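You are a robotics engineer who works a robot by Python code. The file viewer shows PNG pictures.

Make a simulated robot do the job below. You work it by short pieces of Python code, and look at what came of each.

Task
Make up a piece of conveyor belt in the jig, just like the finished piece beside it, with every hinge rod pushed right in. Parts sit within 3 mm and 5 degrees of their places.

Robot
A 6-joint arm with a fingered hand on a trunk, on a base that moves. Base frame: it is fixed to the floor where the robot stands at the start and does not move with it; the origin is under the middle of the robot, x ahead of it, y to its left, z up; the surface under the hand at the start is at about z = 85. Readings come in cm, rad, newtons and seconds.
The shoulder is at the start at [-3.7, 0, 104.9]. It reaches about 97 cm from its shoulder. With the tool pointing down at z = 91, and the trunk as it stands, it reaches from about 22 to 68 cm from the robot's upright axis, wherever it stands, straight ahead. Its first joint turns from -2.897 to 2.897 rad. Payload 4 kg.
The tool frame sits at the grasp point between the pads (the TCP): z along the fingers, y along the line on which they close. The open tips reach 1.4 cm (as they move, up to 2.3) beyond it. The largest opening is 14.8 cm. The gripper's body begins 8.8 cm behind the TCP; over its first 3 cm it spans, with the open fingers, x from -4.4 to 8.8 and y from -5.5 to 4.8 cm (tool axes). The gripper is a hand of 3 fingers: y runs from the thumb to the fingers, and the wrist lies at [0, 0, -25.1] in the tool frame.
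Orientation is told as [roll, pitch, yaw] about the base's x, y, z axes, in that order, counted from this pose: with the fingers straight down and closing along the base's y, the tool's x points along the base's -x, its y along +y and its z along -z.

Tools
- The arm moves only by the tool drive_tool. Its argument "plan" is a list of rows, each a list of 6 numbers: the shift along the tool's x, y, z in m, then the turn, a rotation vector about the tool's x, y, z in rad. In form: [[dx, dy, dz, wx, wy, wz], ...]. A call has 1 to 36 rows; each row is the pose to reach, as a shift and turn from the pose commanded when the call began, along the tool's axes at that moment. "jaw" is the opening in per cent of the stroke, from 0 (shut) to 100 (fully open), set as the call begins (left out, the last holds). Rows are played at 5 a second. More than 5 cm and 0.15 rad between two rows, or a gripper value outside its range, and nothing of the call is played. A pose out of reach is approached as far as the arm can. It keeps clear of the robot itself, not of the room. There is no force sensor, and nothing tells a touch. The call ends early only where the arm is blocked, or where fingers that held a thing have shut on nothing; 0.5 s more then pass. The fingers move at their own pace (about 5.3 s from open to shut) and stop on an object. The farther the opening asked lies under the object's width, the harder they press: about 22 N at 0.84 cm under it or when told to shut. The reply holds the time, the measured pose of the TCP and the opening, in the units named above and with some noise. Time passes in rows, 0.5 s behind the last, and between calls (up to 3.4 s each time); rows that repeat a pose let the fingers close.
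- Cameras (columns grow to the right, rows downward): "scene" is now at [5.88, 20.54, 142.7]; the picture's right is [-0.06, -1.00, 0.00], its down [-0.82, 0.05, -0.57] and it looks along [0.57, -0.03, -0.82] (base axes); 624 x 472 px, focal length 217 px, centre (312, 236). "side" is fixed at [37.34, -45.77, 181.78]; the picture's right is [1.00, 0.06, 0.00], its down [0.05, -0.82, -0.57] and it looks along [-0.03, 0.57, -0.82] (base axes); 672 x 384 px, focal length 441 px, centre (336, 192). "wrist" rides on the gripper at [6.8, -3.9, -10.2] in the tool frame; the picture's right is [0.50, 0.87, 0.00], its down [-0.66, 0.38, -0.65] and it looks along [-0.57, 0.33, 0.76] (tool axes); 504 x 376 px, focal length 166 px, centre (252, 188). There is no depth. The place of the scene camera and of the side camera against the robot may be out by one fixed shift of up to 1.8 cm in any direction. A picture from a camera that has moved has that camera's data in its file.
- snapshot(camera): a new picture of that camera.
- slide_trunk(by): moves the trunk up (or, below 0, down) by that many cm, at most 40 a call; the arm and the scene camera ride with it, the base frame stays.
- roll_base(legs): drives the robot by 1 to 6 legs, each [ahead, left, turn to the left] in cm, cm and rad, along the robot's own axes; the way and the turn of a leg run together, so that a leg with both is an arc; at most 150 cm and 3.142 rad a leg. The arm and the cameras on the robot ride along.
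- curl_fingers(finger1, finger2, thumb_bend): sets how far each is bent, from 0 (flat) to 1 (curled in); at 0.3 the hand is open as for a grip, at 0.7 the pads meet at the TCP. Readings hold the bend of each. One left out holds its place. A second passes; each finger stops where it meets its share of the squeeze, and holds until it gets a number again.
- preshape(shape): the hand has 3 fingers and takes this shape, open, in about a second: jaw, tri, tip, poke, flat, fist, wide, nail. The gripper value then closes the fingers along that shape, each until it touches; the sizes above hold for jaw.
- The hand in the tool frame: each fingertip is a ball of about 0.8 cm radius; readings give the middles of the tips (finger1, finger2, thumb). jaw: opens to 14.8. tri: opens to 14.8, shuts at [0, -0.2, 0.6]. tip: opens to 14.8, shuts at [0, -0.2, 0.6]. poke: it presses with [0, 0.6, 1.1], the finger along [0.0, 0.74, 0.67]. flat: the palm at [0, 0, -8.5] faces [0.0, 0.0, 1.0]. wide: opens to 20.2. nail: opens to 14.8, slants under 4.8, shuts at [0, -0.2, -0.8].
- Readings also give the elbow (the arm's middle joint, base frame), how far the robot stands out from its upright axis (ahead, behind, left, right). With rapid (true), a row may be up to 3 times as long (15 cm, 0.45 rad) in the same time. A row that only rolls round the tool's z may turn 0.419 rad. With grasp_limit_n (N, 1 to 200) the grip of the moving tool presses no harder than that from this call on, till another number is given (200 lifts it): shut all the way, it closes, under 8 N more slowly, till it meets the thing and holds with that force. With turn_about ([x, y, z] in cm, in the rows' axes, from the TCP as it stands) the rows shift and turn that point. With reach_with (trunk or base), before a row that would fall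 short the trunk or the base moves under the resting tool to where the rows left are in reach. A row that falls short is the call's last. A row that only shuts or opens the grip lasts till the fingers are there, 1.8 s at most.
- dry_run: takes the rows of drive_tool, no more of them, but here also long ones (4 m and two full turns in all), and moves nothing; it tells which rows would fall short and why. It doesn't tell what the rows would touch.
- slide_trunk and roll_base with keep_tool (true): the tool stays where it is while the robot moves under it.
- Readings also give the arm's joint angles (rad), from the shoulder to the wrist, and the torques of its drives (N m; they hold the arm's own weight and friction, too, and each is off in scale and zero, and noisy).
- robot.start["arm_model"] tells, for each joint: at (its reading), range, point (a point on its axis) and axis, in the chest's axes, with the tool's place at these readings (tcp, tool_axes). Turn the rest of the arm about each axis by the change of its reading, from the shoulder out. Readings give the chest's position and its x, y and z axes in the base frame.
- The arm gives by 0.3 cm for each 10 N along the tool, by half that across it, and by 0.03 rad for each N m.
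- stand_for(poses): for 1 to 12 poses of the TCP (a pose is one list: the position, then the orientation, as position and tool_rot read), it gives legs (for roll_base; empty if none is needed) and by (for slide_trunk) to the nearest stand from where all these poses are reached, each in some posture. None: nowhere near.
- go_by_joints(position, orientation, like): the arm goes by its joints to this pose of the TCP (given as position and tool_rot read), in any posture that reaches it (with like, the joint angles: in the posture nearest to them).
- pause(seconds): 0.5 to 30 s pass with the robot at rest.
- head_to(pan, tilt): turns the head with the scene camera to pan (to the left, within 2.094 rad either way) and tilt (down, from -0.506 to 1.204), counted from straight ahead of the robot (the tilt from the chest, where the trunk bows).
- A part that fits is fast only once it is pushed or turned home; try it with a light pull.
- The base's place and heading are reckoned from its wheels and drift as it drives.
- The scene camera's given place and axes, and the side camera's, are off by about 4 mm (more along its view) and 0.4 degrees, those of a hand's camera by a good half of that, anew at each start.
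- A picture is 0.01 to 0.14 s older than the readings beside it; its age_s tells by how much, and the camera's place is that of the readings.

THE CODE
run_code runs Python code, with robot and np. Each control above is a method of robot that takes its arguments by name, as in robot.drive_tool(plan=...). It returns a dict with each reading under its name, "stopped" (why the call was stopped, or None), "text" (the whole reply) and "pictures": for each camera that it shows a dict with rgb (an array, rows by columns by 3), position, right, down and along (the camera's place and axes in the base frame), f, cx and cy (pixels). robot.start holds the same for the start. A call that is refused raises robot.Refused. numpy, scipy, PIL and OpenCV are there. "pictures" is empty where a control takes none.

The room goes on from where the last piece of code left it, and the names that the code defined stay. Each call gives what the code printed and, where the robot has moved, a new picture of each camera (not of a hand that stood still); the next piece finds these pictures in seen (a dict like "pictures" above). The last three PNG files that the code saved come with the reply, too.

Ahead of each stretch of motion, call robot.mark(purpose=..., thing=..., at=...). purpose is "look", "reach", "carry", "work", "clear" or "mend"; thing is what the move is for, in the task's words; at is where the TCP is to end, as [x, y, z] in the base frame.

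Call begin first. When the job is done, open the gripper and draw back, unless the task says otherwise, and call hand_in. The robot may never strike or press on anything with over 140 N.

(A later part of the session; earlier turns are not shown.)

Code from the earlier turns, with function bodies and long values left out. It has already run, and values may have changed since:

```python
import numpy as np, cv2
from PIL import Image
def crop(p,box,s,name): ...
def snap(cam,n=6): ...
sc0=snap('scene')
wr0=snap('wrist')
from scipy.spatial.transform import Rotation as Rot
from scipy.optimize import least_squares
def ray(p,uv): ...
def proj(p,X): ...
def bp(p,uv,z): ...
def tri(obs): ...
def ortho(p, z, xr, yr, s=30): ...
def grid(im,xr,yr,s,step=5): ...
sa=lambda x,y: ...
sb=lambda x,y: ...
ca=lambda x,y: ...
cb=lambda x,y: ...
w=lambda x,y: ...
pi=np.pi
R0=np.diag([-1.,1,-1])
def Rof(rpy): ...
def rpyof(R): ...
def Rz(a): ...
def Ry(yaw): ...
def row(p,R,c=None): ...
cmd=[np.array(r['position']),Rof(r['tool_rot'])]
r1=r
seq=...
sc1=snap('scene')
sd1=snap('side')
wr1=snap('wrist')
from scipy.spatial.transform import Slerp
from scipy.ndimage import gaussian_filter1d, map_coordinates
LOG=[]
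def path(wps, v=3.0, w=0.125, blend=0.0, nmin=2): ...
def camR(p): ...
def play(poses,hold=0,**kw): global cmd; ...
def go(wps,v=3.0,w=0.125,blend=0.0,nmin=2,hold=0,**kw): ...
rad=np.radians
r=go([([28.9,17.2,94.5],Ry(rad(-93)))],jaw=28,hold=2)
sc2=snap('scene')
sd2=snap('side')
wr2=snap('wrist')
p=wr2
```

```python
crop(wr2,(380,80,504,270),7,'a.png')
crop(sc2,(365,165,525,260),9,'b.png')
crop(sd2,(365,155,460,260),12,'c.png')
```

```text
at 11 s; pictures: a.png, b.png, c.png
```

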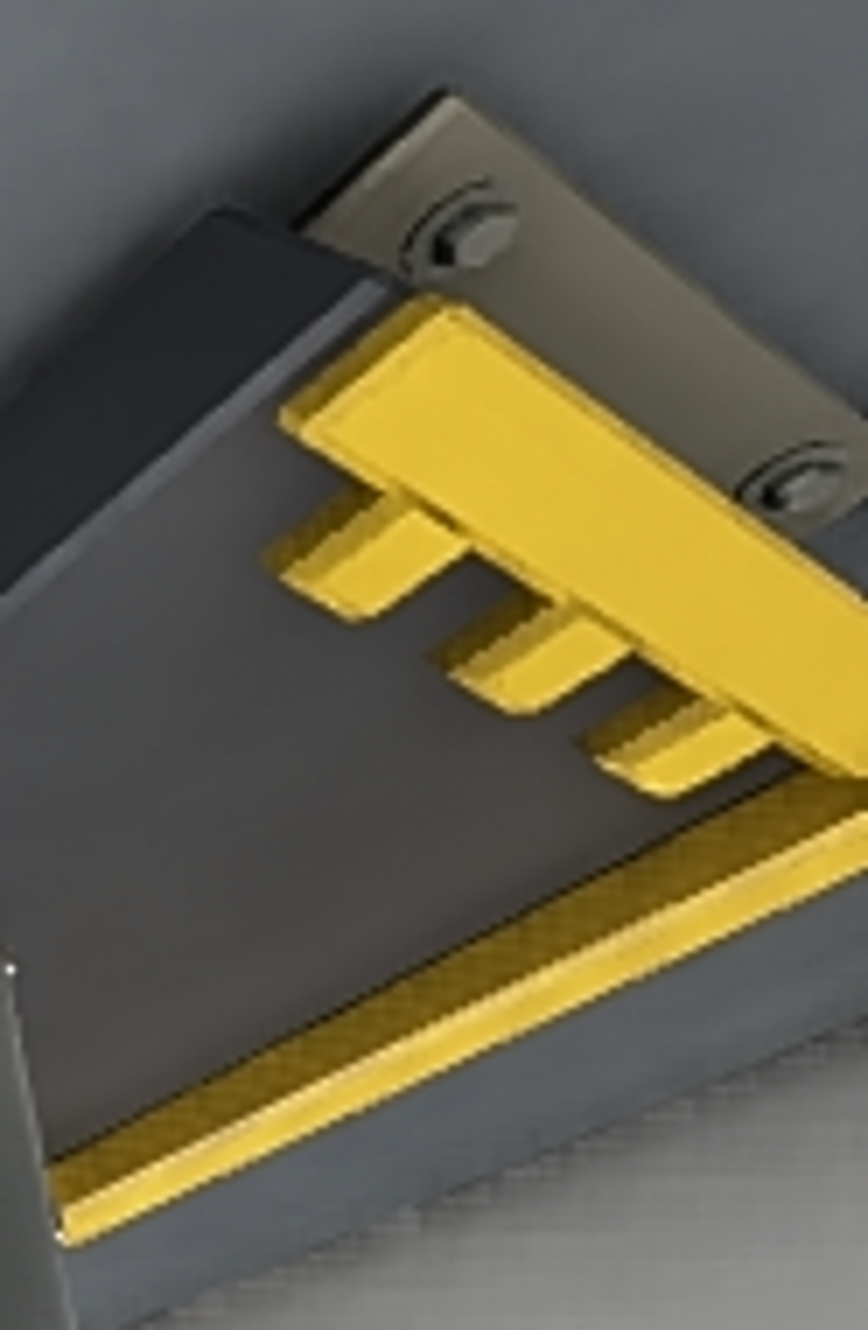

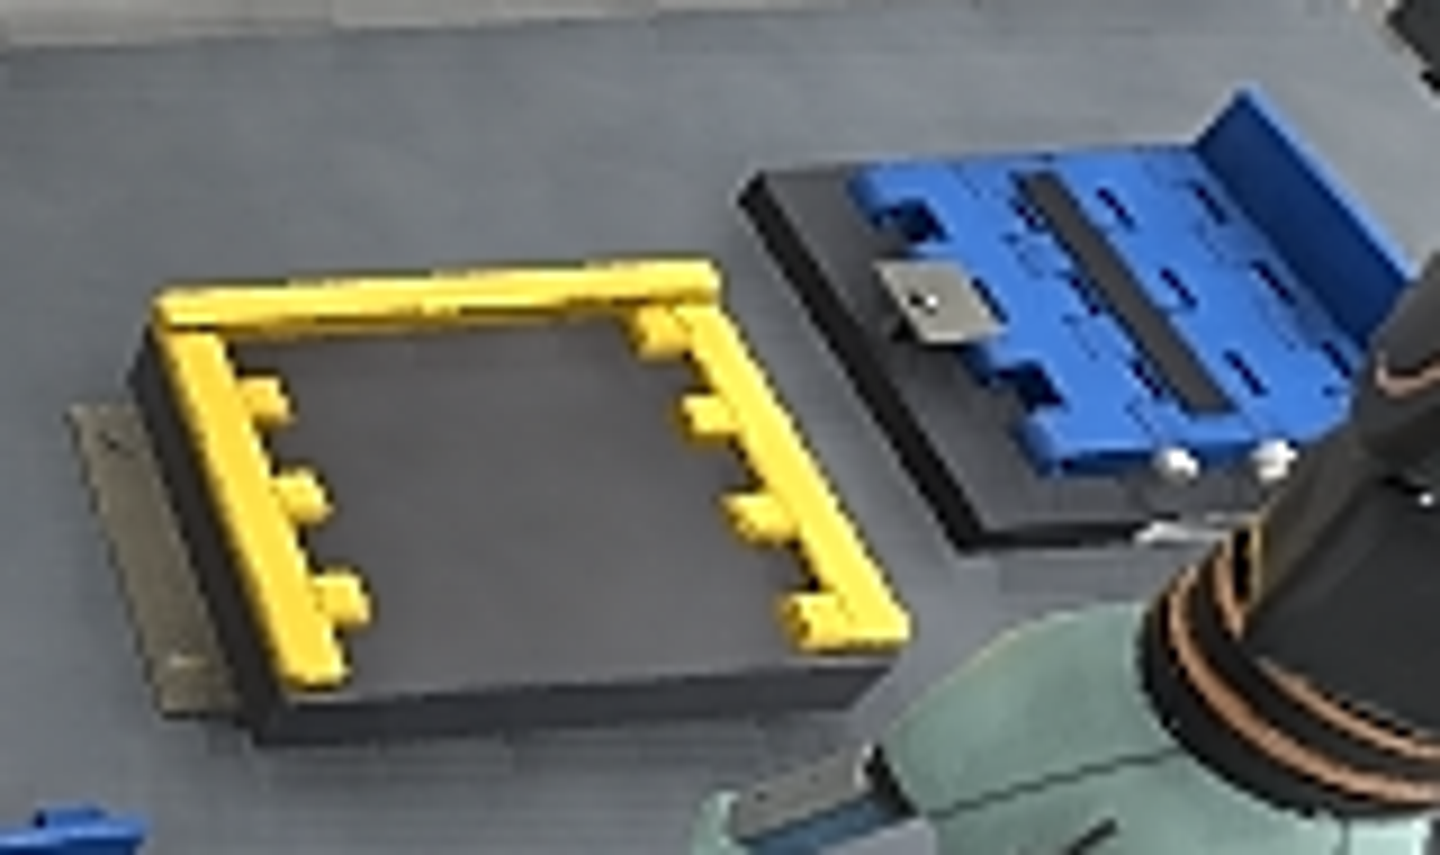

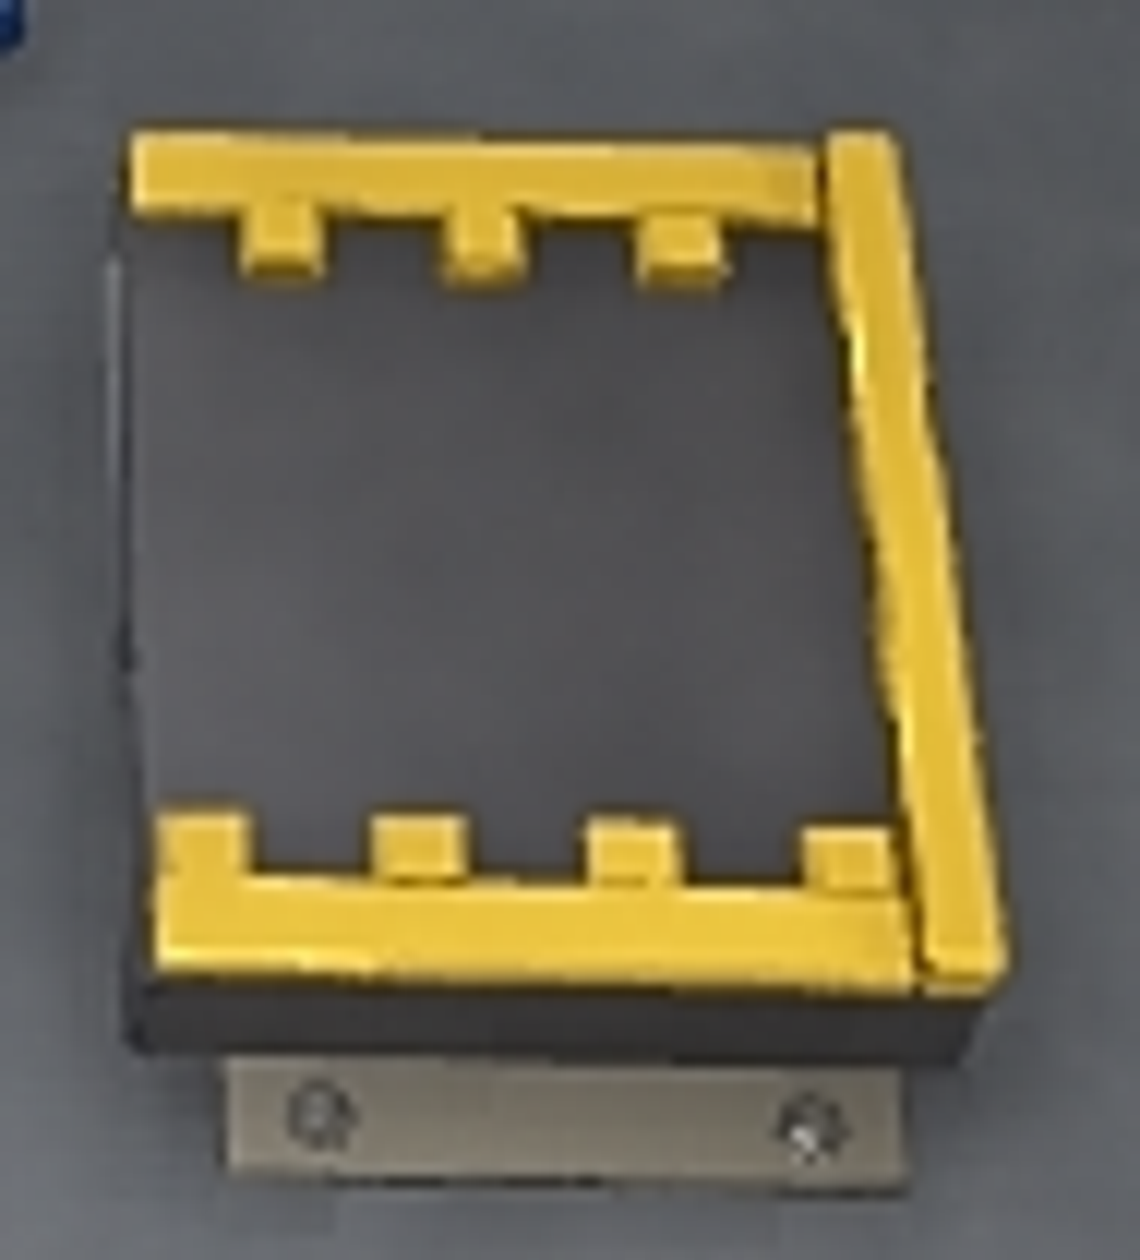

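```python
PR={} # name:(mean,sigma)
def addp(n,m,s): PR[n]=(m,s); Q.setdefault(n,m)
Q={}
for c,sp,sr in (('w',.25,.004),('c',.9,.007),('s',.9,.007)):
    for k in range(3): addp(f'{c}p{k}',0,sp); addp(f'{c}r{k}',0,sr)
    for col in 'by': addp(f'{c}bias{col}',0,.25)
for n,m,s in [('q',2.165,.1),('kw',2.0,.1),('hp',1.9,.1),('T',1.4,.2),('bh',1.0,.2),('hl',7.55,.2),('fw',.25,.1),('fh',4.2,.5),('zt',85,.5),
  ('jtf',1.5,.3),('jhf',1.7,.4),('jcf',.4,.15),('jVi',8.4,.3),('jVo',10.5,.3),('jhe',1.2,.3),('jLw',15.4,.4),('jtw',1.9,.2),('jVt',6.8,.3),('jht',1.0,.3),('jct',.35,.15),('ju0',-7.7,.3),
  ('ox',0,.5),('oy',0,.5),('oa',0,.005)]: addp(n,m,s)
def box(a,b,c): return np.array([[x,y,z] for x in a for y in b for z in c],float)
ang=np.linspace(-pi/2,pi/2,9)
def shape(kind,Q):
    if kind in 'pf':
        T,bh,hp,q,kw,hl=[Q[k] for k in ('T','bh','hp','q','kw','hl')]
        out=[box((-hl,hl),(-bh,bh),(0,T))]
        sec=np.r_[[[bh-.05,0],[bh-.05,T]],np.c_[hp+T/2*np.cos(ang),T/2+T/2*np.sin(ang)]]
        for i in range(7):
            sg=1 if i%2==0 else -1; a=(i-3)*q-kw/2; b=a+kw
            if i==0:a=-hl
            if i==6:b=hl
            V=np.empty((22,3)); V[:11,0]=a;V[11:,0]=b;V[:11,1:]=sec;V[11:,1:]=sec;V[:,1]*=sg; out.append(V)
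        if kind=='f': out.append(box((-hl,hl),(-Q['fw'],Q['fw']),(T-.1,Q['fh'])))
        return out
    if kind=='j':
        g=lambda k:Q['j'+k]; e=.1
        out=[np.r_[box((0,g('tf')),(-g('Vo'),g('Vo')),(0,g('hf')-g('cf'))),box((g('cf'),g('tf')),(-g('Vo'),g('Vo')),(g('hf'),))]]
        for sg in (1,-1):
            out.append(np.r_[box((-g('Lw'),0),(sg*g('Vi'),sg*g('Vo')),(0,g('he')-e)),box((-g('Lw')+e,0),(sg*(g('Vi')+e),sg*(g('Vo')-e)),(g('he'),))])
        for i in range(7):
            sg=-1 if i%2==0 else 1; u=g('u0')+(i-3)*Q['q']; h=g('tw')/2; c=g('ct'); vv=(sg*g('Vt'),sg*(g('Vi')+.1))
            out.append(np.r_[box((u-h,u+h),vv,(0,g('ht')-c)),box((u-h+c,u+h-c),vv,(g('ht'),))])
        return out
OB={}
def addobj(n,kind,x,y,a,z='zt',sig=1,tilt=False):
    OB[n]=(kind,z if isinstance(z,str) else n+'z',tilt)
    for k,m,s in (('x',x,sig),('y',y,sig),('a',a,.1)): Q.pop(n+k,None); addp(n+k,m,s)
    if not isinstance(z,str): Q.pop(n+'z',None); addp(n+'z',z,sig)
    if tilt: 
        for k in ('rx','ry'): Q.pop(n+k,None); addp(n+k,0,.1)
def opose(n,Q):
    kind,z,tilt=OB[n]; a=Q[n+'a']; c,s=np.cos(a),np.sin(a); R=np.array([[c,-s,0],[s,c,0],[0,0,1]])
    if tilt: R=R@Rot.from_euler('xy',[Q[n+'rx'],Q[n+'ry']]).as_matrix()
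    return np.array([Q[n+'x'],Q[n+'y'],Q[z]]),R
VW={}
def addview(n,c,pic,objs,polys=(),epoch=1,sig=.35):
    m=np.zeros(pic['rgb'].shape[:2],np.uint8)
    for pl in polys: cv2.fillPoly(m,[np.int32(pl)],1)
    a=np.asarray(pic['rgb'],float); b=a[...,2]-a[...,0]
    VW[n]=dict(n=n,c=c,pic=pic,objs=list(objs),mask=m,epoch=epoch,sig=sig,ch={'b':b,'y':-b},R=camR(pic))
    if c!='s':
        for k in range(3): addp(f'{n}_p{k}',0,.015); addp(f'{n}_r{k}',0,.0006)
def rv(v): return cv2.Rodrigues(np.array(v,float))[0]
def cam(v,Q):
    c=v['c'];n=v['n']; R=v['R']; p=v['pic']
    pos=p['position']+R@[Q[f'{c}p{k}']+Q.get(f'{n}_p{k}',0) for k in range(3)]; R=R@rv([Q[f'{c}r{k}']+Q.get(f'{n}_r{k}',0) for k in range(3)])
    if v['epoch']==0: Z=rv([0,0,Q['oa']]); pos=Z@pos+[Q['ox'],Q['oy'],0]; R=Z@R
    return dict(position=pos,right=R[:,0],down=R[:,1],along=R[:,2],f=p['f'],cx=p['cx'],cy=p['cy'],rgb=p['rgb'])
def cal(pic,c): return cam(dict(n='_',c=c,pic=pic,R=camR(pic),epoch=1),Q)
def measure(v,W=2.5):
    C=cam(v,Q); H,Wd=v['mask'].shape; res=[]; hulls={}
    U=np.zeros((H*4,Wd*4),np.uint8)
    for o in v['objs']:
        t,R=opose(o,Q); off=0; hs=[]
        for V in shape(OB[o][0],Q):
            X=V@R.T+t
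            if ((X-C['position'])@C['along']).min()>1:
                uv=proj(C,X); h=cv2.convexHull(uv.astype(np.float32),returnPoints=False)[:,0]
                cv2.fillConvexPoly(U,np.int32(np.round((uv[h]*4-.5)*16)),1,shift=4); hs.append((X,uv,h,off))
            off+=len(V)
        hulls[o]=hs
    for o in v['objs']:
        if o in v.get('skip',()): continue
        col='y' if OB[o][0]=='j' else 'b'; I=[];J=[];TT=[];N=[];P=[]
        for X,uv,h,off in hulls[o]:
            cen=uv[h].mean(0)
            for i,j in zip(h,np.roll(h,-1)):
                d=uv[j]-uv[i]; l=np.linalg.norm(d)
                if l<1.5: continue
                n=np.array([d[1],-d[0]])/l
                if n@(uv[i]-cen)<0:n=-n
                k=int(min(60,max(1,(l-2)/2))); ts=np.array([.5]) if k==1 else np.linspace(1.5/l,1-1.5/l,k)
                P.append(proj(C,X[i]+ts[:,None]*(X[j]-X[i]))); I+=[i+off]*k;J+=[j+off]*k;TT+=list(ts);N+=[n]*k
        if not P: continue
        P=np.concatenate(P);I,J,TT,N=map(np.array,(I,J,TT,N))
        ok=(P[:,0]>5)&(P[:,0]<Wd-5)&(P[:,1]>5)&(P[:,1]<H-5); P,I,J,TT,N=[a[ok] for a in (P,I,J,TT,N)]
        if not len(P): continue
        ok=np.ones(len(P),bool); Tg=np.c_[-N[:,1],N[:,0]]
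        for d,e in ((.6,0),(1.5,0),(2.5,0),(1.5,1),(1.5,-1)):
            a=((P+d*N+e*Tg)*4).astype(int); ok&=U[a[:,1],a[:,0]]==0
        for d in (-2,0,2):
            a=(P+d*N).astype(int); ok&=v['mask'][a[:,1],a[:,0]]==0
        P,I,J,TT,N=[a[ok] for a in (P,I,J,TT,N)]
        if not len(P): continue
        ss=np.arange(-W-2,W+2.01,.125); G=P[:,None]+ss[None,:,None]*N[:,None]-.5
        pr=map_coordinates(v['ch'][col],[G[...,1],G[...,0]],order=1,mode='nearest')
        lum=np.stack([map_coordinates(np.asarray(v['pic']['rgb'][...,k],float),[G[...,1],G[...,0]],order=1,mode='nearest') for k in range(3)],-1)
        D=np.full(len(P),np.nan)
        for k in range(len(P)):
            f=pr[k]; lo=f[len(ss)//2:].min(); lo=max(lo,-25)
            if lo>28: continue
            cr=np.where((f[:-1]>=lo+18)&(f[1:]<lo+18))[0]; cr=cr[(cr>=12)&(cr<len(ss)-12)]
            if not len(cr): continue
            c=cr[np.argmin(abs(ss[cr]-.4))]
            for it in range(3):
                hi=f[max(c-9,0)]; l2=f[min(c+9,len(ss)-1)]; m=(hi+l2)/2
                cr=np.where((f[:-1]>=m)&(f[1:]<m))[0]
                if not len(cr): break
                c=cr[np.argmin(abs(cr-c))]
            else:
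                if hi-l2>16: D[k]=ss[c]+.125*(f[c]-m)/(f[c]-f[c+1])
        ok=np.abs(np.nan_to_num(D,nan=99))<=W
        if ok.sum(): res.append((o,col,I[ok],J[ok],TT[ok],N[ok],(P+D[:,None]*N)[ok]))
    v['meas']=res
EXTRA=[]
_sc={}
SK={'p':('T','bh','hp','q','kw','hl'),'f':('T','bh','hp','q','kw','hl','fw','fh'),'j':tuple(k for k in Q if k[0]=='j')+('q',)}
def verts(kind,Q):
    key=(kind,)+tuple(Q[k] for k in SK[kind])
    if key not in _sc:
        if len(_sc)>500:_sc.clear()
        _sc[key]=np.concatenate(shape(kind,Q))
    return _sc[key]
def vres(v,Q):
    C=cam(v,Q); out=[]
    for o,col,I,J,TT,N,M in v['meas']:
        t,R=opose(o,Q); V=verts(OB[o][0],Q); X=(V[I]+TT[:,None]*(V[J]-V[I]))@R.T+t
        out.append(((proj(C,X)-M)*N).sum(1)+Q[v['c']+'bias'+col])
    return out
def fit(views,names=None,Ws=(3,2,1.5),extra=True,verbose=True):
    names=names or list(PR); mu=np.array([PR[n][0] for n in names]); sg=np.array([PR[n][1] for n in names])
    vs=[VW[n] for n in views]
    def f(x):
        q=dict(Q); q.update(zip(names,mu+x*sg)); out=[]
        for v in vs:
            for e in vres(v,q):
                e=e/v['sig']; out.append(np.sign(e)*np.sqrt(np.log1p(e*e))*min(1,(40/len(e))**.5))
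        if extra:
            for g in EXTRA: out.append(g(q))
        return np.concatenate(out+[x])
    for W in Ws:
        for v in vs: measure(v,W)
        s=least_squares(f,(np.array([Q[n] for n in names])-mu)/sg,max_nfev=6)
        Q.update(zip(names,mu+s.x*sg))
    sd=dict(zip(names,np.sqrt(np.diag(np.linalg.inv(s.jac.T@s.jac)))*sg))
    if verbose:
        for v in vs: print(v['n'],[(m[0],len(e),round(float(np.sqrt((e**2).mean())),2)) for m,e in zip(v['meas'],vres(v,Q))])
        print('  '.join(f'{n}={Q[n]:.3f}({sd[n]:.3f})' if PR[n][1]>.02 else f'{n}={Q[n]:.4f}({sd[n]:.4f})' for n in names if '_' not in n))
    return sd
def show(vn,bx,s,name,objs=None):
    v=VW[vn];C=cam(v,Q)
    im=np.array(Image.fromarray(np.uint8(v['pic']['rgb'])).crop(bx).resize(((bx[2]-bx[0])*s,(bx[3]-bx[1])*s),Image.BICUBIC))
    for o in objs or v['objs']:
        t,R=opose(o,Q)
        for V in shape(OB[o][0],Q):
            X=V@R.T+t
            if ((X-C['position'])@C['along']).min()<1: continue
            uv=(proj(C,X)-bx[:2])*s-.5; h=cv2.convexHull(uv.astype(np.float32))
            cv2.polylines(im,[np.int32(h*16)],True,(255,60,60),1,cv2.LINE_AA,4)
    for m in v.get('meas',[]):
        for a in (m[-1]-bx[:2])*s: cv2.circle(im,(int(a[0]),int(a[1])),1,(0,255,0),-1)
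    Image.fromarray(im).save(name)
addobj('A','p',28.9,17.2,rad(87));addobj('B','p',66.2,47.2,rad(-2));addobj('G','p',65.3,62,rad(5));addobj('F','f',37.6,40.7,rad(-86));addobj('J','j',58.5,17.3,rad(1.7),z=88.0)
fing0=[[(88,140),(110,118),(122,104),(150,103),(162,125),(152,150),(152,190),(168,220),(182,300),(80,320)],[(240,224),(264,224),(268,290),(238,290)],[(345,105),(392,105),(420,180),(410,320),(325,300)]]
fing28=[[(126,160),(190,150),(212,143),(232,148),(233,166),(210,188),(175,200),(184,300),(100,320)],[(240,189),(266,189),(268,290),(238,290)],[(273,146),(320,140),(376,160),(402,320),(322,300),(325,195),(274,170)]]
addview('wr0','w',wr0,'AFJ',fing0,0);addview('wr1','w',wr1,'AFJ',fing0);addview('wr2','w',wr2,'AJ',fing28)
addview('sc0','c',sc0,'ABGFJ',[[(240,150),(300,150),(315,205),(340,230),(340,260),(270,260),(268,300),(245,300)]],0)
addview('sc2','c',sc2,'ABGFJ',[[(458,284),(500,270),(500,305),(458,296)],[(436,250),(475,230),(500,230),(500,280),(436,279)]])
addview('sd1','s',sd1,'ABGFJ')
for c,v in (('c',sc2),('s',sd1)):
    d=camR(v).T@[-.85,-.1,-.1]
    for k in range(3): Q[f'{c}p{k}']=d[k]
import time;t0=time.time()
fit(list(VW),Ws=(4,3,2,1.5));print(time.time()-t0)
show('wr2',(200,30,504,270),5,'a.png');show('sc2',(260,170,490,310),6,'b.png');show('sd1',(295,70,490,250),7,'c.png')
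```

```text
wr0 [('A', 101, 0.35), ('F', 59, 0.18), ('J', 87, 0.12)]
wr1 [('A', 101, 0.34), ('F', 59, 0.26), ('J', 87, 0.14)]
wr2 [('A', 144, 0.34), ('J', 218, 0.18)]
sc0 [('A', 48, 0.55), ('B', 14, 0.11), ('G', 15, 0.19), ('F', 36, 0.16), ('J', 58, 0.19)]
sc2 [('A', 22, 0.2), ('B', 15, 0.13), ('G', 15, 0.34), ('F', 44, 0.21), ('J', 118, 0.19)]
sd1 [('A', 38, 0.14), ('B', 40, 0.15), ('G', 34, 0.28), ('F', 23, 0.21), ('J', 164, 0.17)]
wp0=0.003(0.036)  wr0=-0.0009(0.0015)  wp1=-0.121(0.143)  wr1=-0.0004(0.0016)  wp2=-0.047(0.159)  wr2=-0.0035(0.0015)  wbiasb=-0.091(0.086)  wbiasy=0.163(0.077)  cp0=0.651(0.105)  cr0=-0.0007(0.0019)  cp1=0.784(0.174)  cr1=-0.0026(0.0015)  cp2=-0.176(0.191)  cr2=0.0002(0.0016)  cbiasb=-0.054(0.062)  cbiasy=0.127(0.065)  sp0=-0.451(0.314)  sr0=0.0029(0.0020)  sp1=0.381(0.257)  sr1=-0.0009(0.0026)  sp2=-0.322(0.317)  sr2=-0.0012(0.0018)  sbiasb=-0.096(0.066)  sbiasy=0.058(0.090)  q=2.180(0.007)  kw=2.057(0.031)  hp=1.954(0.027)  T=1.493(0.059)  bh=1.041(0.016)  hl=7.598(0.022)  fw=0.336(0.034)  fh=4.426(0.068)  zt=85.017(0.218)  jtf=1.486(0.066)  jhf=1.212(0.040)  jcf=0.382(0.135)  jVi=8.498(0.028)  jVo=10.518(0.030)  jhe=0.734(0.064)  jLw=15.278(0.053)  jtw=2.014(0.099)  jVt=6.962(0.029)  jht=0.712(0.071)  jct=0.278(0.117)  ju0=-7.721(0.059)  ox=0.198(0.045)  oy=0.097(0.055)  oa=0.0028(0.0010)  Ax=28.977(0.034)  Ay=17.191(0.036)  Aa=1.519(0.002)  Bx=66.518(0.119)  By=47.714(0.103)  Ba=-0.025(0.005)  Gx=66.093(0.134)  Gy=62.914(0.119)  Ga=0.119(0.005)  Fx=37.731(0.057)  Fy=40.663(0.061)  Fa=-1.499(0.003)  Jx=58.835(0.097)  Jy=17.327(0.078)  Ja=0.031(0.002)  Jz=88.967(0.216)
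2.40160870552063
at 11 s; pictures: a.png, b.png, c.png
```

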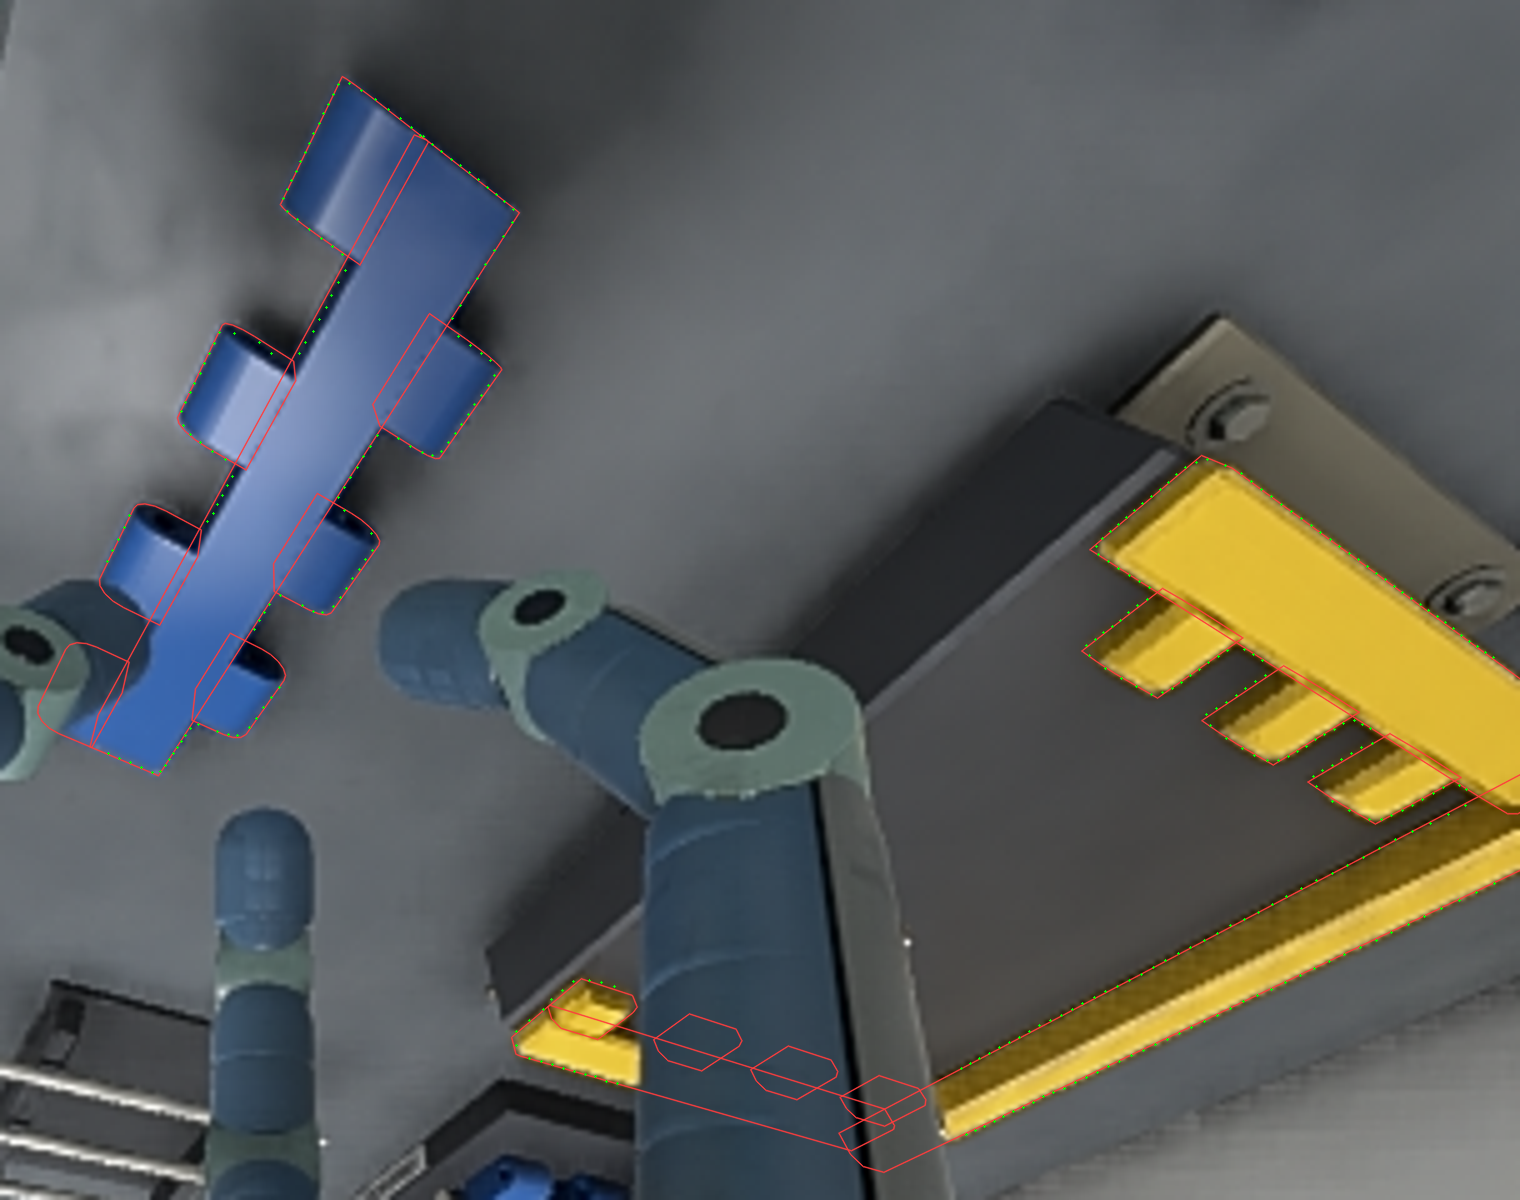

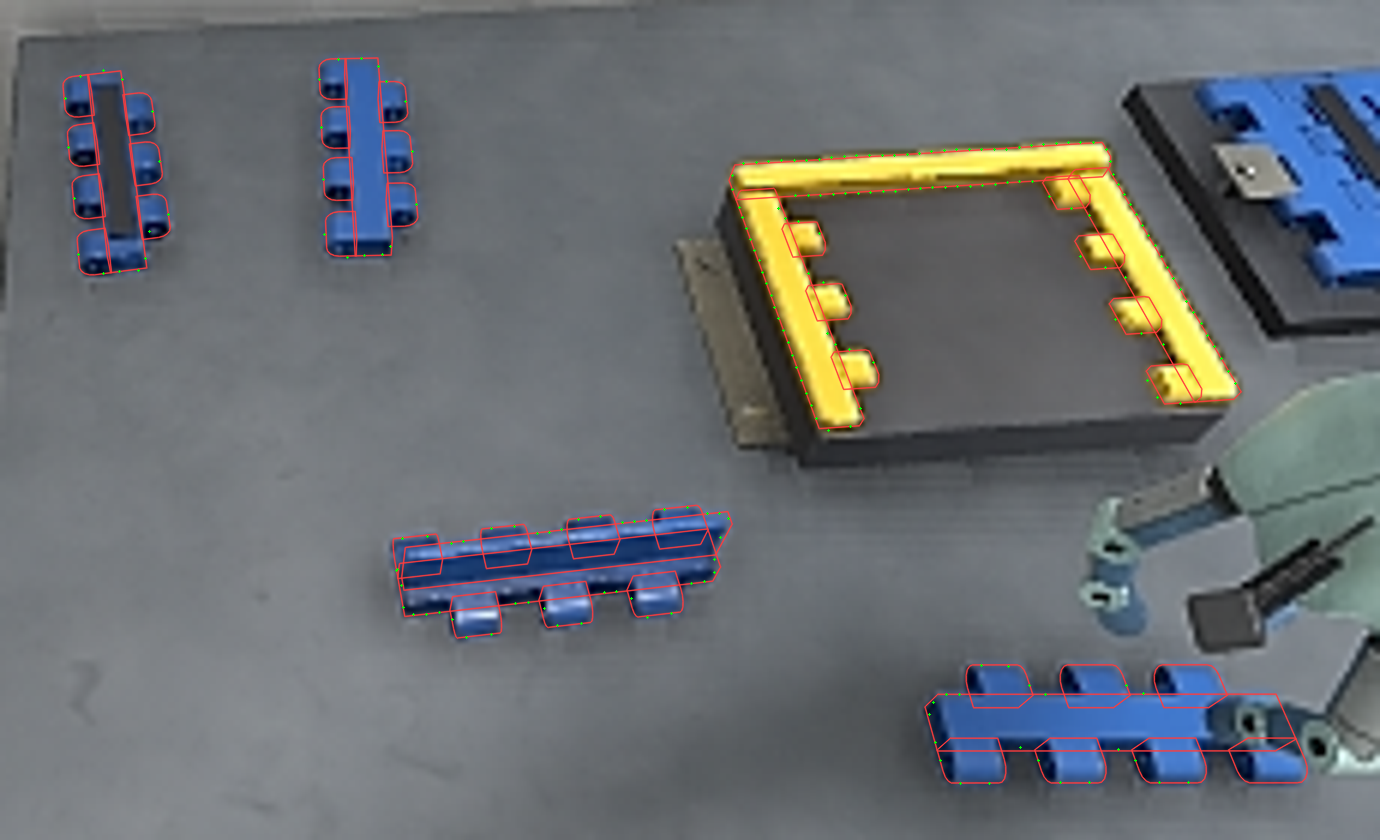

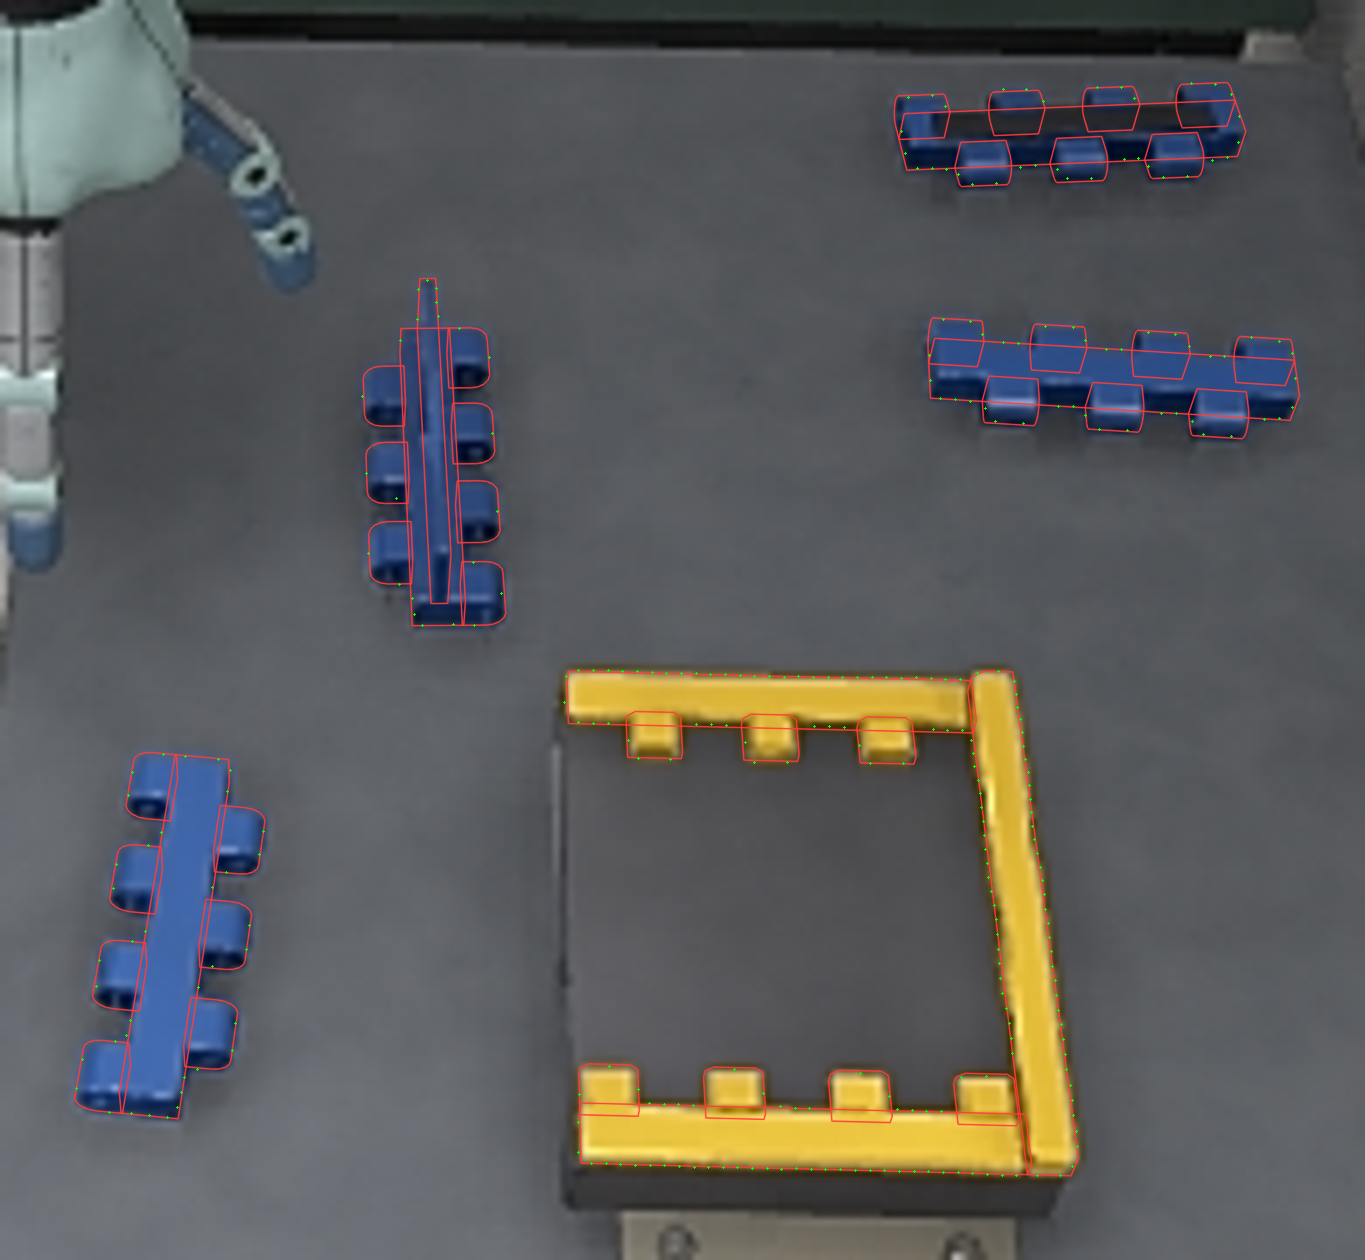

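```python
tl=np.arctan2(.6535,.7569); c30=np.cos(pi/6)
CT=np.stack([[.5,c30,0],[-c30*np.cos(tl),.5*np.cos(tl),-np.sin(tl)],[-c30*np.sin(tl),.5*np.sin(tl),np.cos(tl)]],1); CP=np.array([7.85*c30,-7.85/2,-10.2])
def toolpose(pic):
    R=camR(pic)@CT.T; return pic['position']-R@CP,R
for p in (wr0,wr1,wr2): t,R=toolpose(p); print(t,rpyof(R))
def sphere_outline(C,X,r):
    d=X-C['position']; D=np.linalg.norm(d); d/=D; a=np.cross(d,C['right']);a/=np.linalg.norm(a);b=np.cross(d,a)
    th=np.linspace(0,2*pi,48)[:,None]; return proj(C,X-d*r*r/D+r*np.sqrt(1-r*r/D/D)*(a*np.cos(th)+b*np.sin(th)))
def showtips(pic,tips,bx,s,name,rr=.8):
    C=cal(pic,'w'); t,R=toolpose(pic)
    im=np.array(Image.fromarray(np.uint8(np.clip(pic['rgb']*1.3,0,255))).crop(bx).resize(((bx[2]-bx[0])*s,(bx[3]-bx[1])*s),Image.BICUBIC))
    for q in tips: cv2.polylines(im,[np.int32(((sphere_outline(C,t+R@q,rr)-bx[:2])*s-.5)*16)],True,(255,60,60),1,cv2.LINE_AA,4)
    Image.fromarray(im).save(name)
showtips(wr2,LOG[-1][1]['fingertips'],(180,130,330,240),9,'a.png')
showtips(wr1,r1['fingertips'],(100,90,410,260),5,'b.png')
```

```text
[ 25.323  23.573 110.34 ] [0.001 0.    0.   ]
[ 25.321  23.758 110.294] [ 0.002 -0.001  0.003]
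[28.999 17.246 94.454] [-0.001  0.    -1.629]
at 11 s; pictures: a.png, b.png
```

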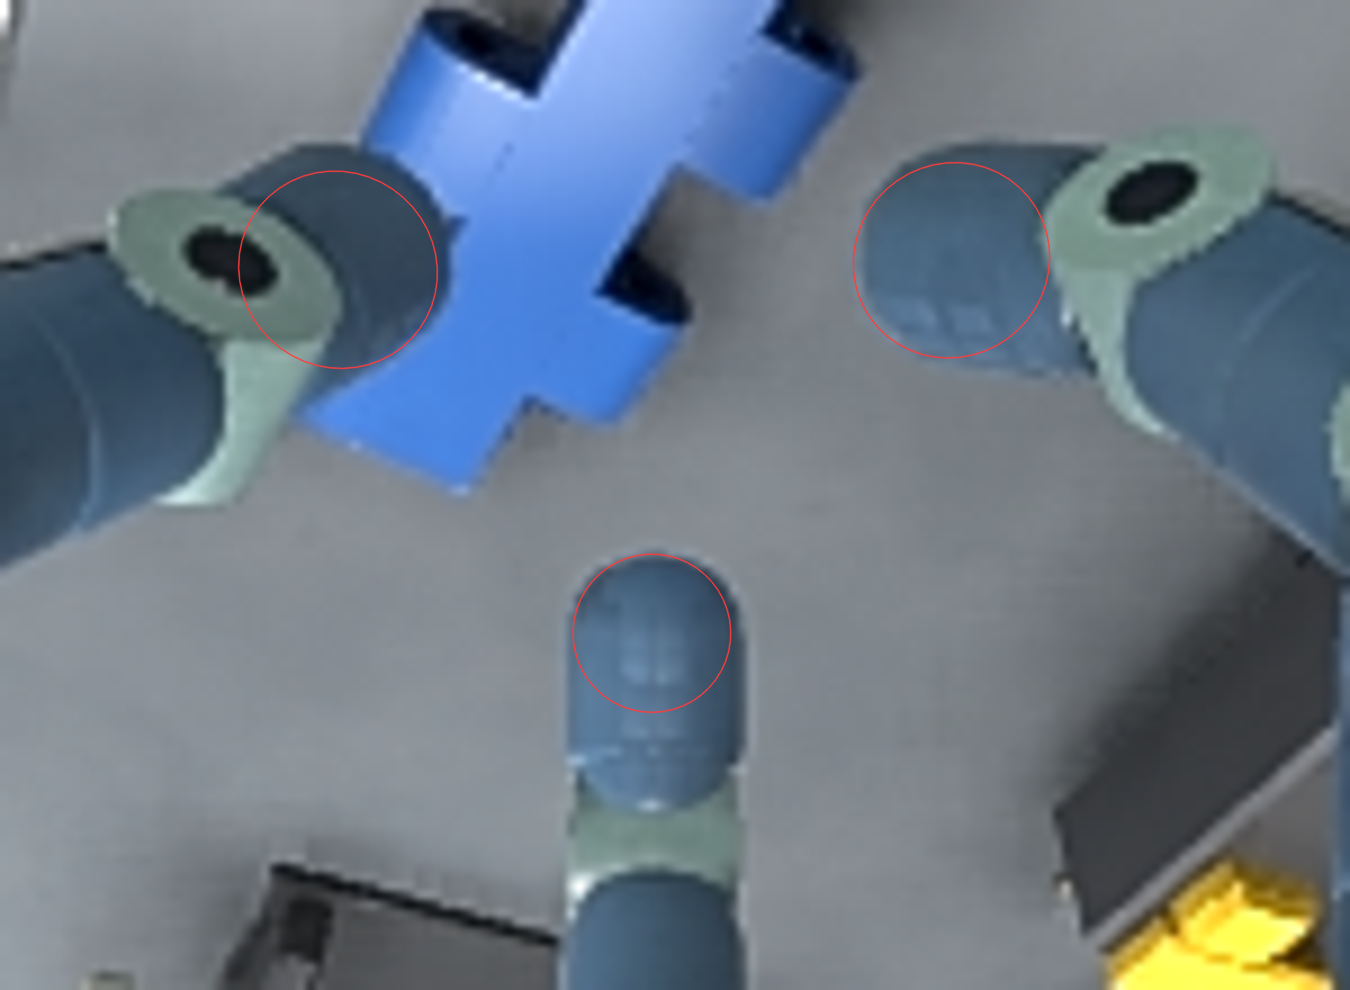

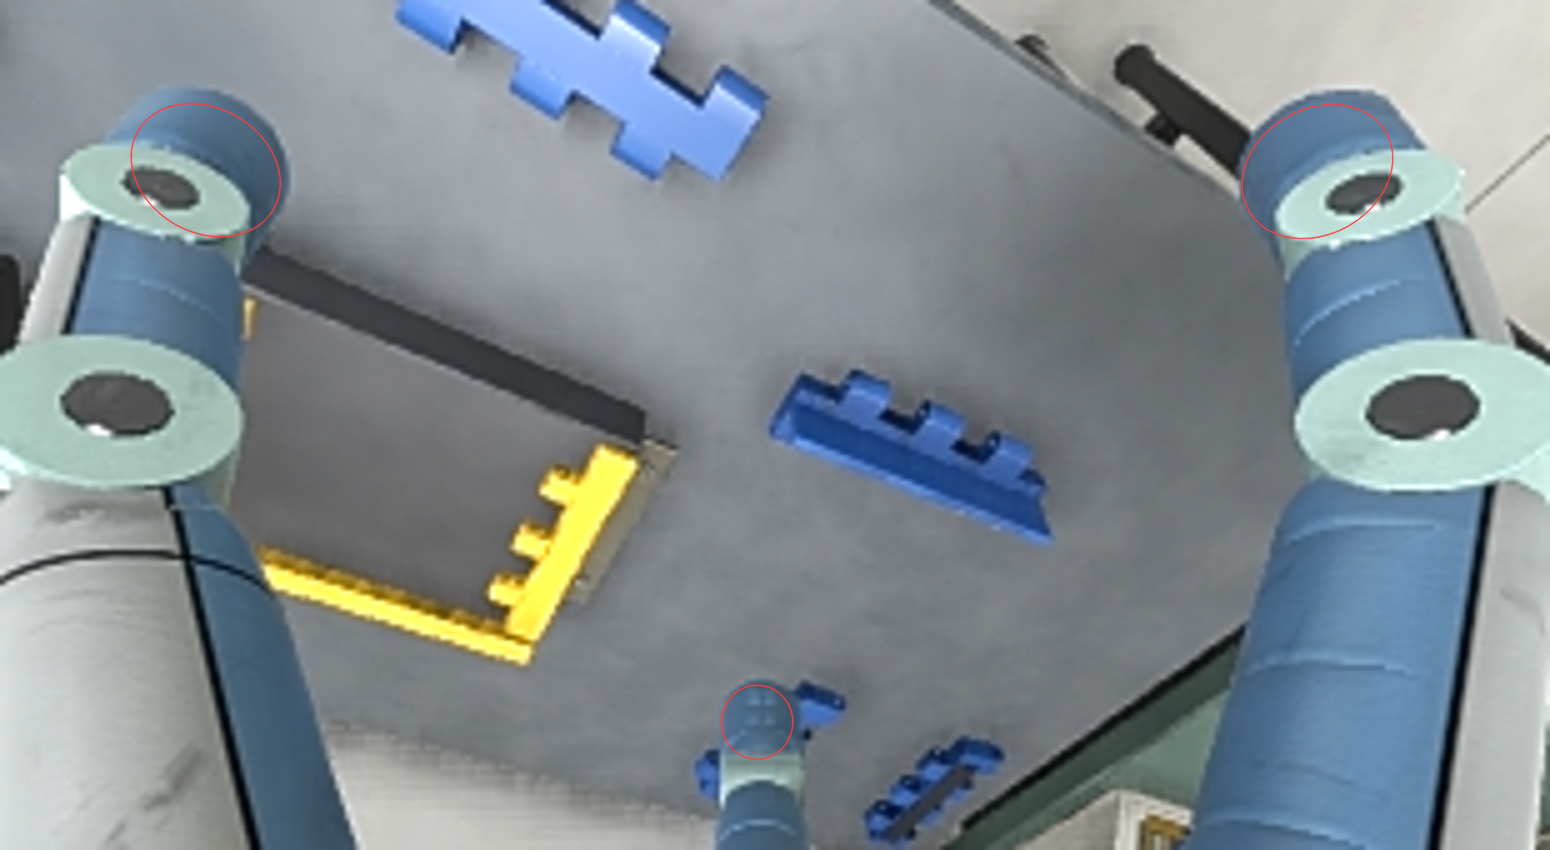

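```python
def sync(pic):
    global cmd
    t,R=toolpose(pic); print('sync',t-cmd[0],Rot.from_matrix(R@cmd[1].T).as_rotvec()); cmd=[t,R]
def grasp_pose(o,h,off=.65):
    t,R=opose(o,Q); return t+R@[0,-off,h], R@Rz(pi)@R0
sync(wr2)
r=go([grasp_pose('A',3.3)],v=2,jaw=25.5)
wr3=snap('wrist'); t,R=toolpose(wr3); print(t-cmd[0],Rot.from_matrix(R@cmd[1].T).as_rotvec())
fing25=[[(126,160),(190,152),(214,144),(234,149),(237,168),(212,190),(175,202),(184,300),(100,320)],[(240,186),(266,186),(268,290),(238,290)],[(268,148),(320,141),(376,160),(402,320),(322,300),(325,197),(269,173)]]
addview('wr3','w',wr3,'AJ',fing25)
fit(list(VW),Ws=(3,1.5))
show('wr3',(170,0,504,280),4,'a.png')
def rel(o,pic):
    t,R=toolpose(pic); to,Ro=opose(o,Q); print('tcp in',o,Ro.T@(t-to),'rot',Rot.from_matrix(Ro.T@R@(Rz(pi)@R0).T).as_rotvec())
rel('A',wr3)
```

```text
sync [ 0.099  0.046 -0.046] [ 0.     0.001 -0.006]
t 12.7 cmd [29.627 17.158 88.317] [ 0.     0.    -1.622] | pos [29.72, 17.25, 88.1] [-0.001, -0.001, -1.618] open 3.7 bend [0.6, 0.6, 0.6] tips [[2.29, 1.27, 0.62], [-2.21, 1.34, 0.55], [-0.05, -2.71, 0.52]] stopped None
[ 0.176 -0.024 -0.122] [0.    0.001 0.003]
wr0 [('A', 102, 0.34), ('F', 59, 0.19), ('J', 87, 0.13)]
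wr1 [('A', 102, 0.34), ('F', 59, 0.26), ('J', 87, 0.15)]
wr2 [('A', 144, 0.35), ('J', 218, 0.2)]
sc0 [('A', 47, 0.52), ('B', 14, 0.11), ('G', 15, 0.17), ('F', 36, 0.16), ('J', 58, 0.19)]
sc2 [('A', 22, 0.21), ('B', 15, 0.13), ('G', 15, 0.3), ('F', 44, 0.21), ('J', 118, 0.19)]
sd1 [('A', 38, 0.13), ('B', 40, 0.16), ('G', 34, 0.28), ('F', 24, 0.2), ('J', 165, 0.19)]
wr3 [('J', 126, 0.28)]
wp0=0.020(0.033)  wr0=-0.0010(0.0011)  wp1=-0.135(0.139)  wr1=-0.0013(0.0015)  wp2=-0.057(0.158)  wr2=-0.0037(0.0015)  wbiasb=-0.103(0.085)  wbiasy=0.131(0.074)  cp0=0.654(0.101)  cr0=-0.0005(0.0019)  cp1=0.796(0.173)  cr1=-0.0026(0.0015)  cp2=-0.193(0.189)  cr2=0.0002(0.0016)  cbiasb=-0.060(0.060)  cbiasy=0.106(0.063)  sp0=-0.492(0.312)  sr0=0.0024(0.0019)  sp1=0.348(0.247)  sr1=-0.0005(0.0026)  sp2=-0.408(0.292)  sr2=-0.0013(0.0018)  sbiasb=-0.102(0.065)  sbiasy=0.022(0.086)  q=2.186(0.007)  kw=2.069(0.031)  hp=1.960(0.027)  T=1.488(0.058)  bh=1.047(0.016)  hl=7.611(0.020)  fw=0.335(0.034)  fh=4.423(0.068)  zt=84.995(0.215)  jtf=1.506(0.059)  jhf=1.209(0.025)  jcf=0.381(0.135)  jVi=8.480(0.027)  jVo=10.532(0.027)  jhe=0.724(0.045)  jLw=15.265(0.047)  jtw=2.088(0.096)  jVt=6.949(0.025)  jht=0.670(0.048)  jct=0.232(0.108)  ju0=-7.749(0.057)  ox=0.192(0.045)  oy=0.094(0.054)  oa=0.0027(0.0010)  Ax=28.976(0.032)  Ay=17.171(0.033)  Aa=1.519(0.002)  Bx=66.549(0.111)  By=47.713(0.099)  Ba=-0.025(0.005)  Gx=66.122(0.127)  Gy=62.921(0.111)  Ga=0.120(0.005)  Fx=37.745(0.055)  Fy=40.654(0.056)  Fa=-1.499(0.003)  Jx=58.852(0.087)  Jy=17.302(0.076)  Ja=0.031(0.002)  Jz=88.956(0.212)
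tcp in A [ 0.005 -0.827  3.199] rot [ 0.001 -0.     0.003]
at 13 s; pictures: scene, wrist, side, a.png
```

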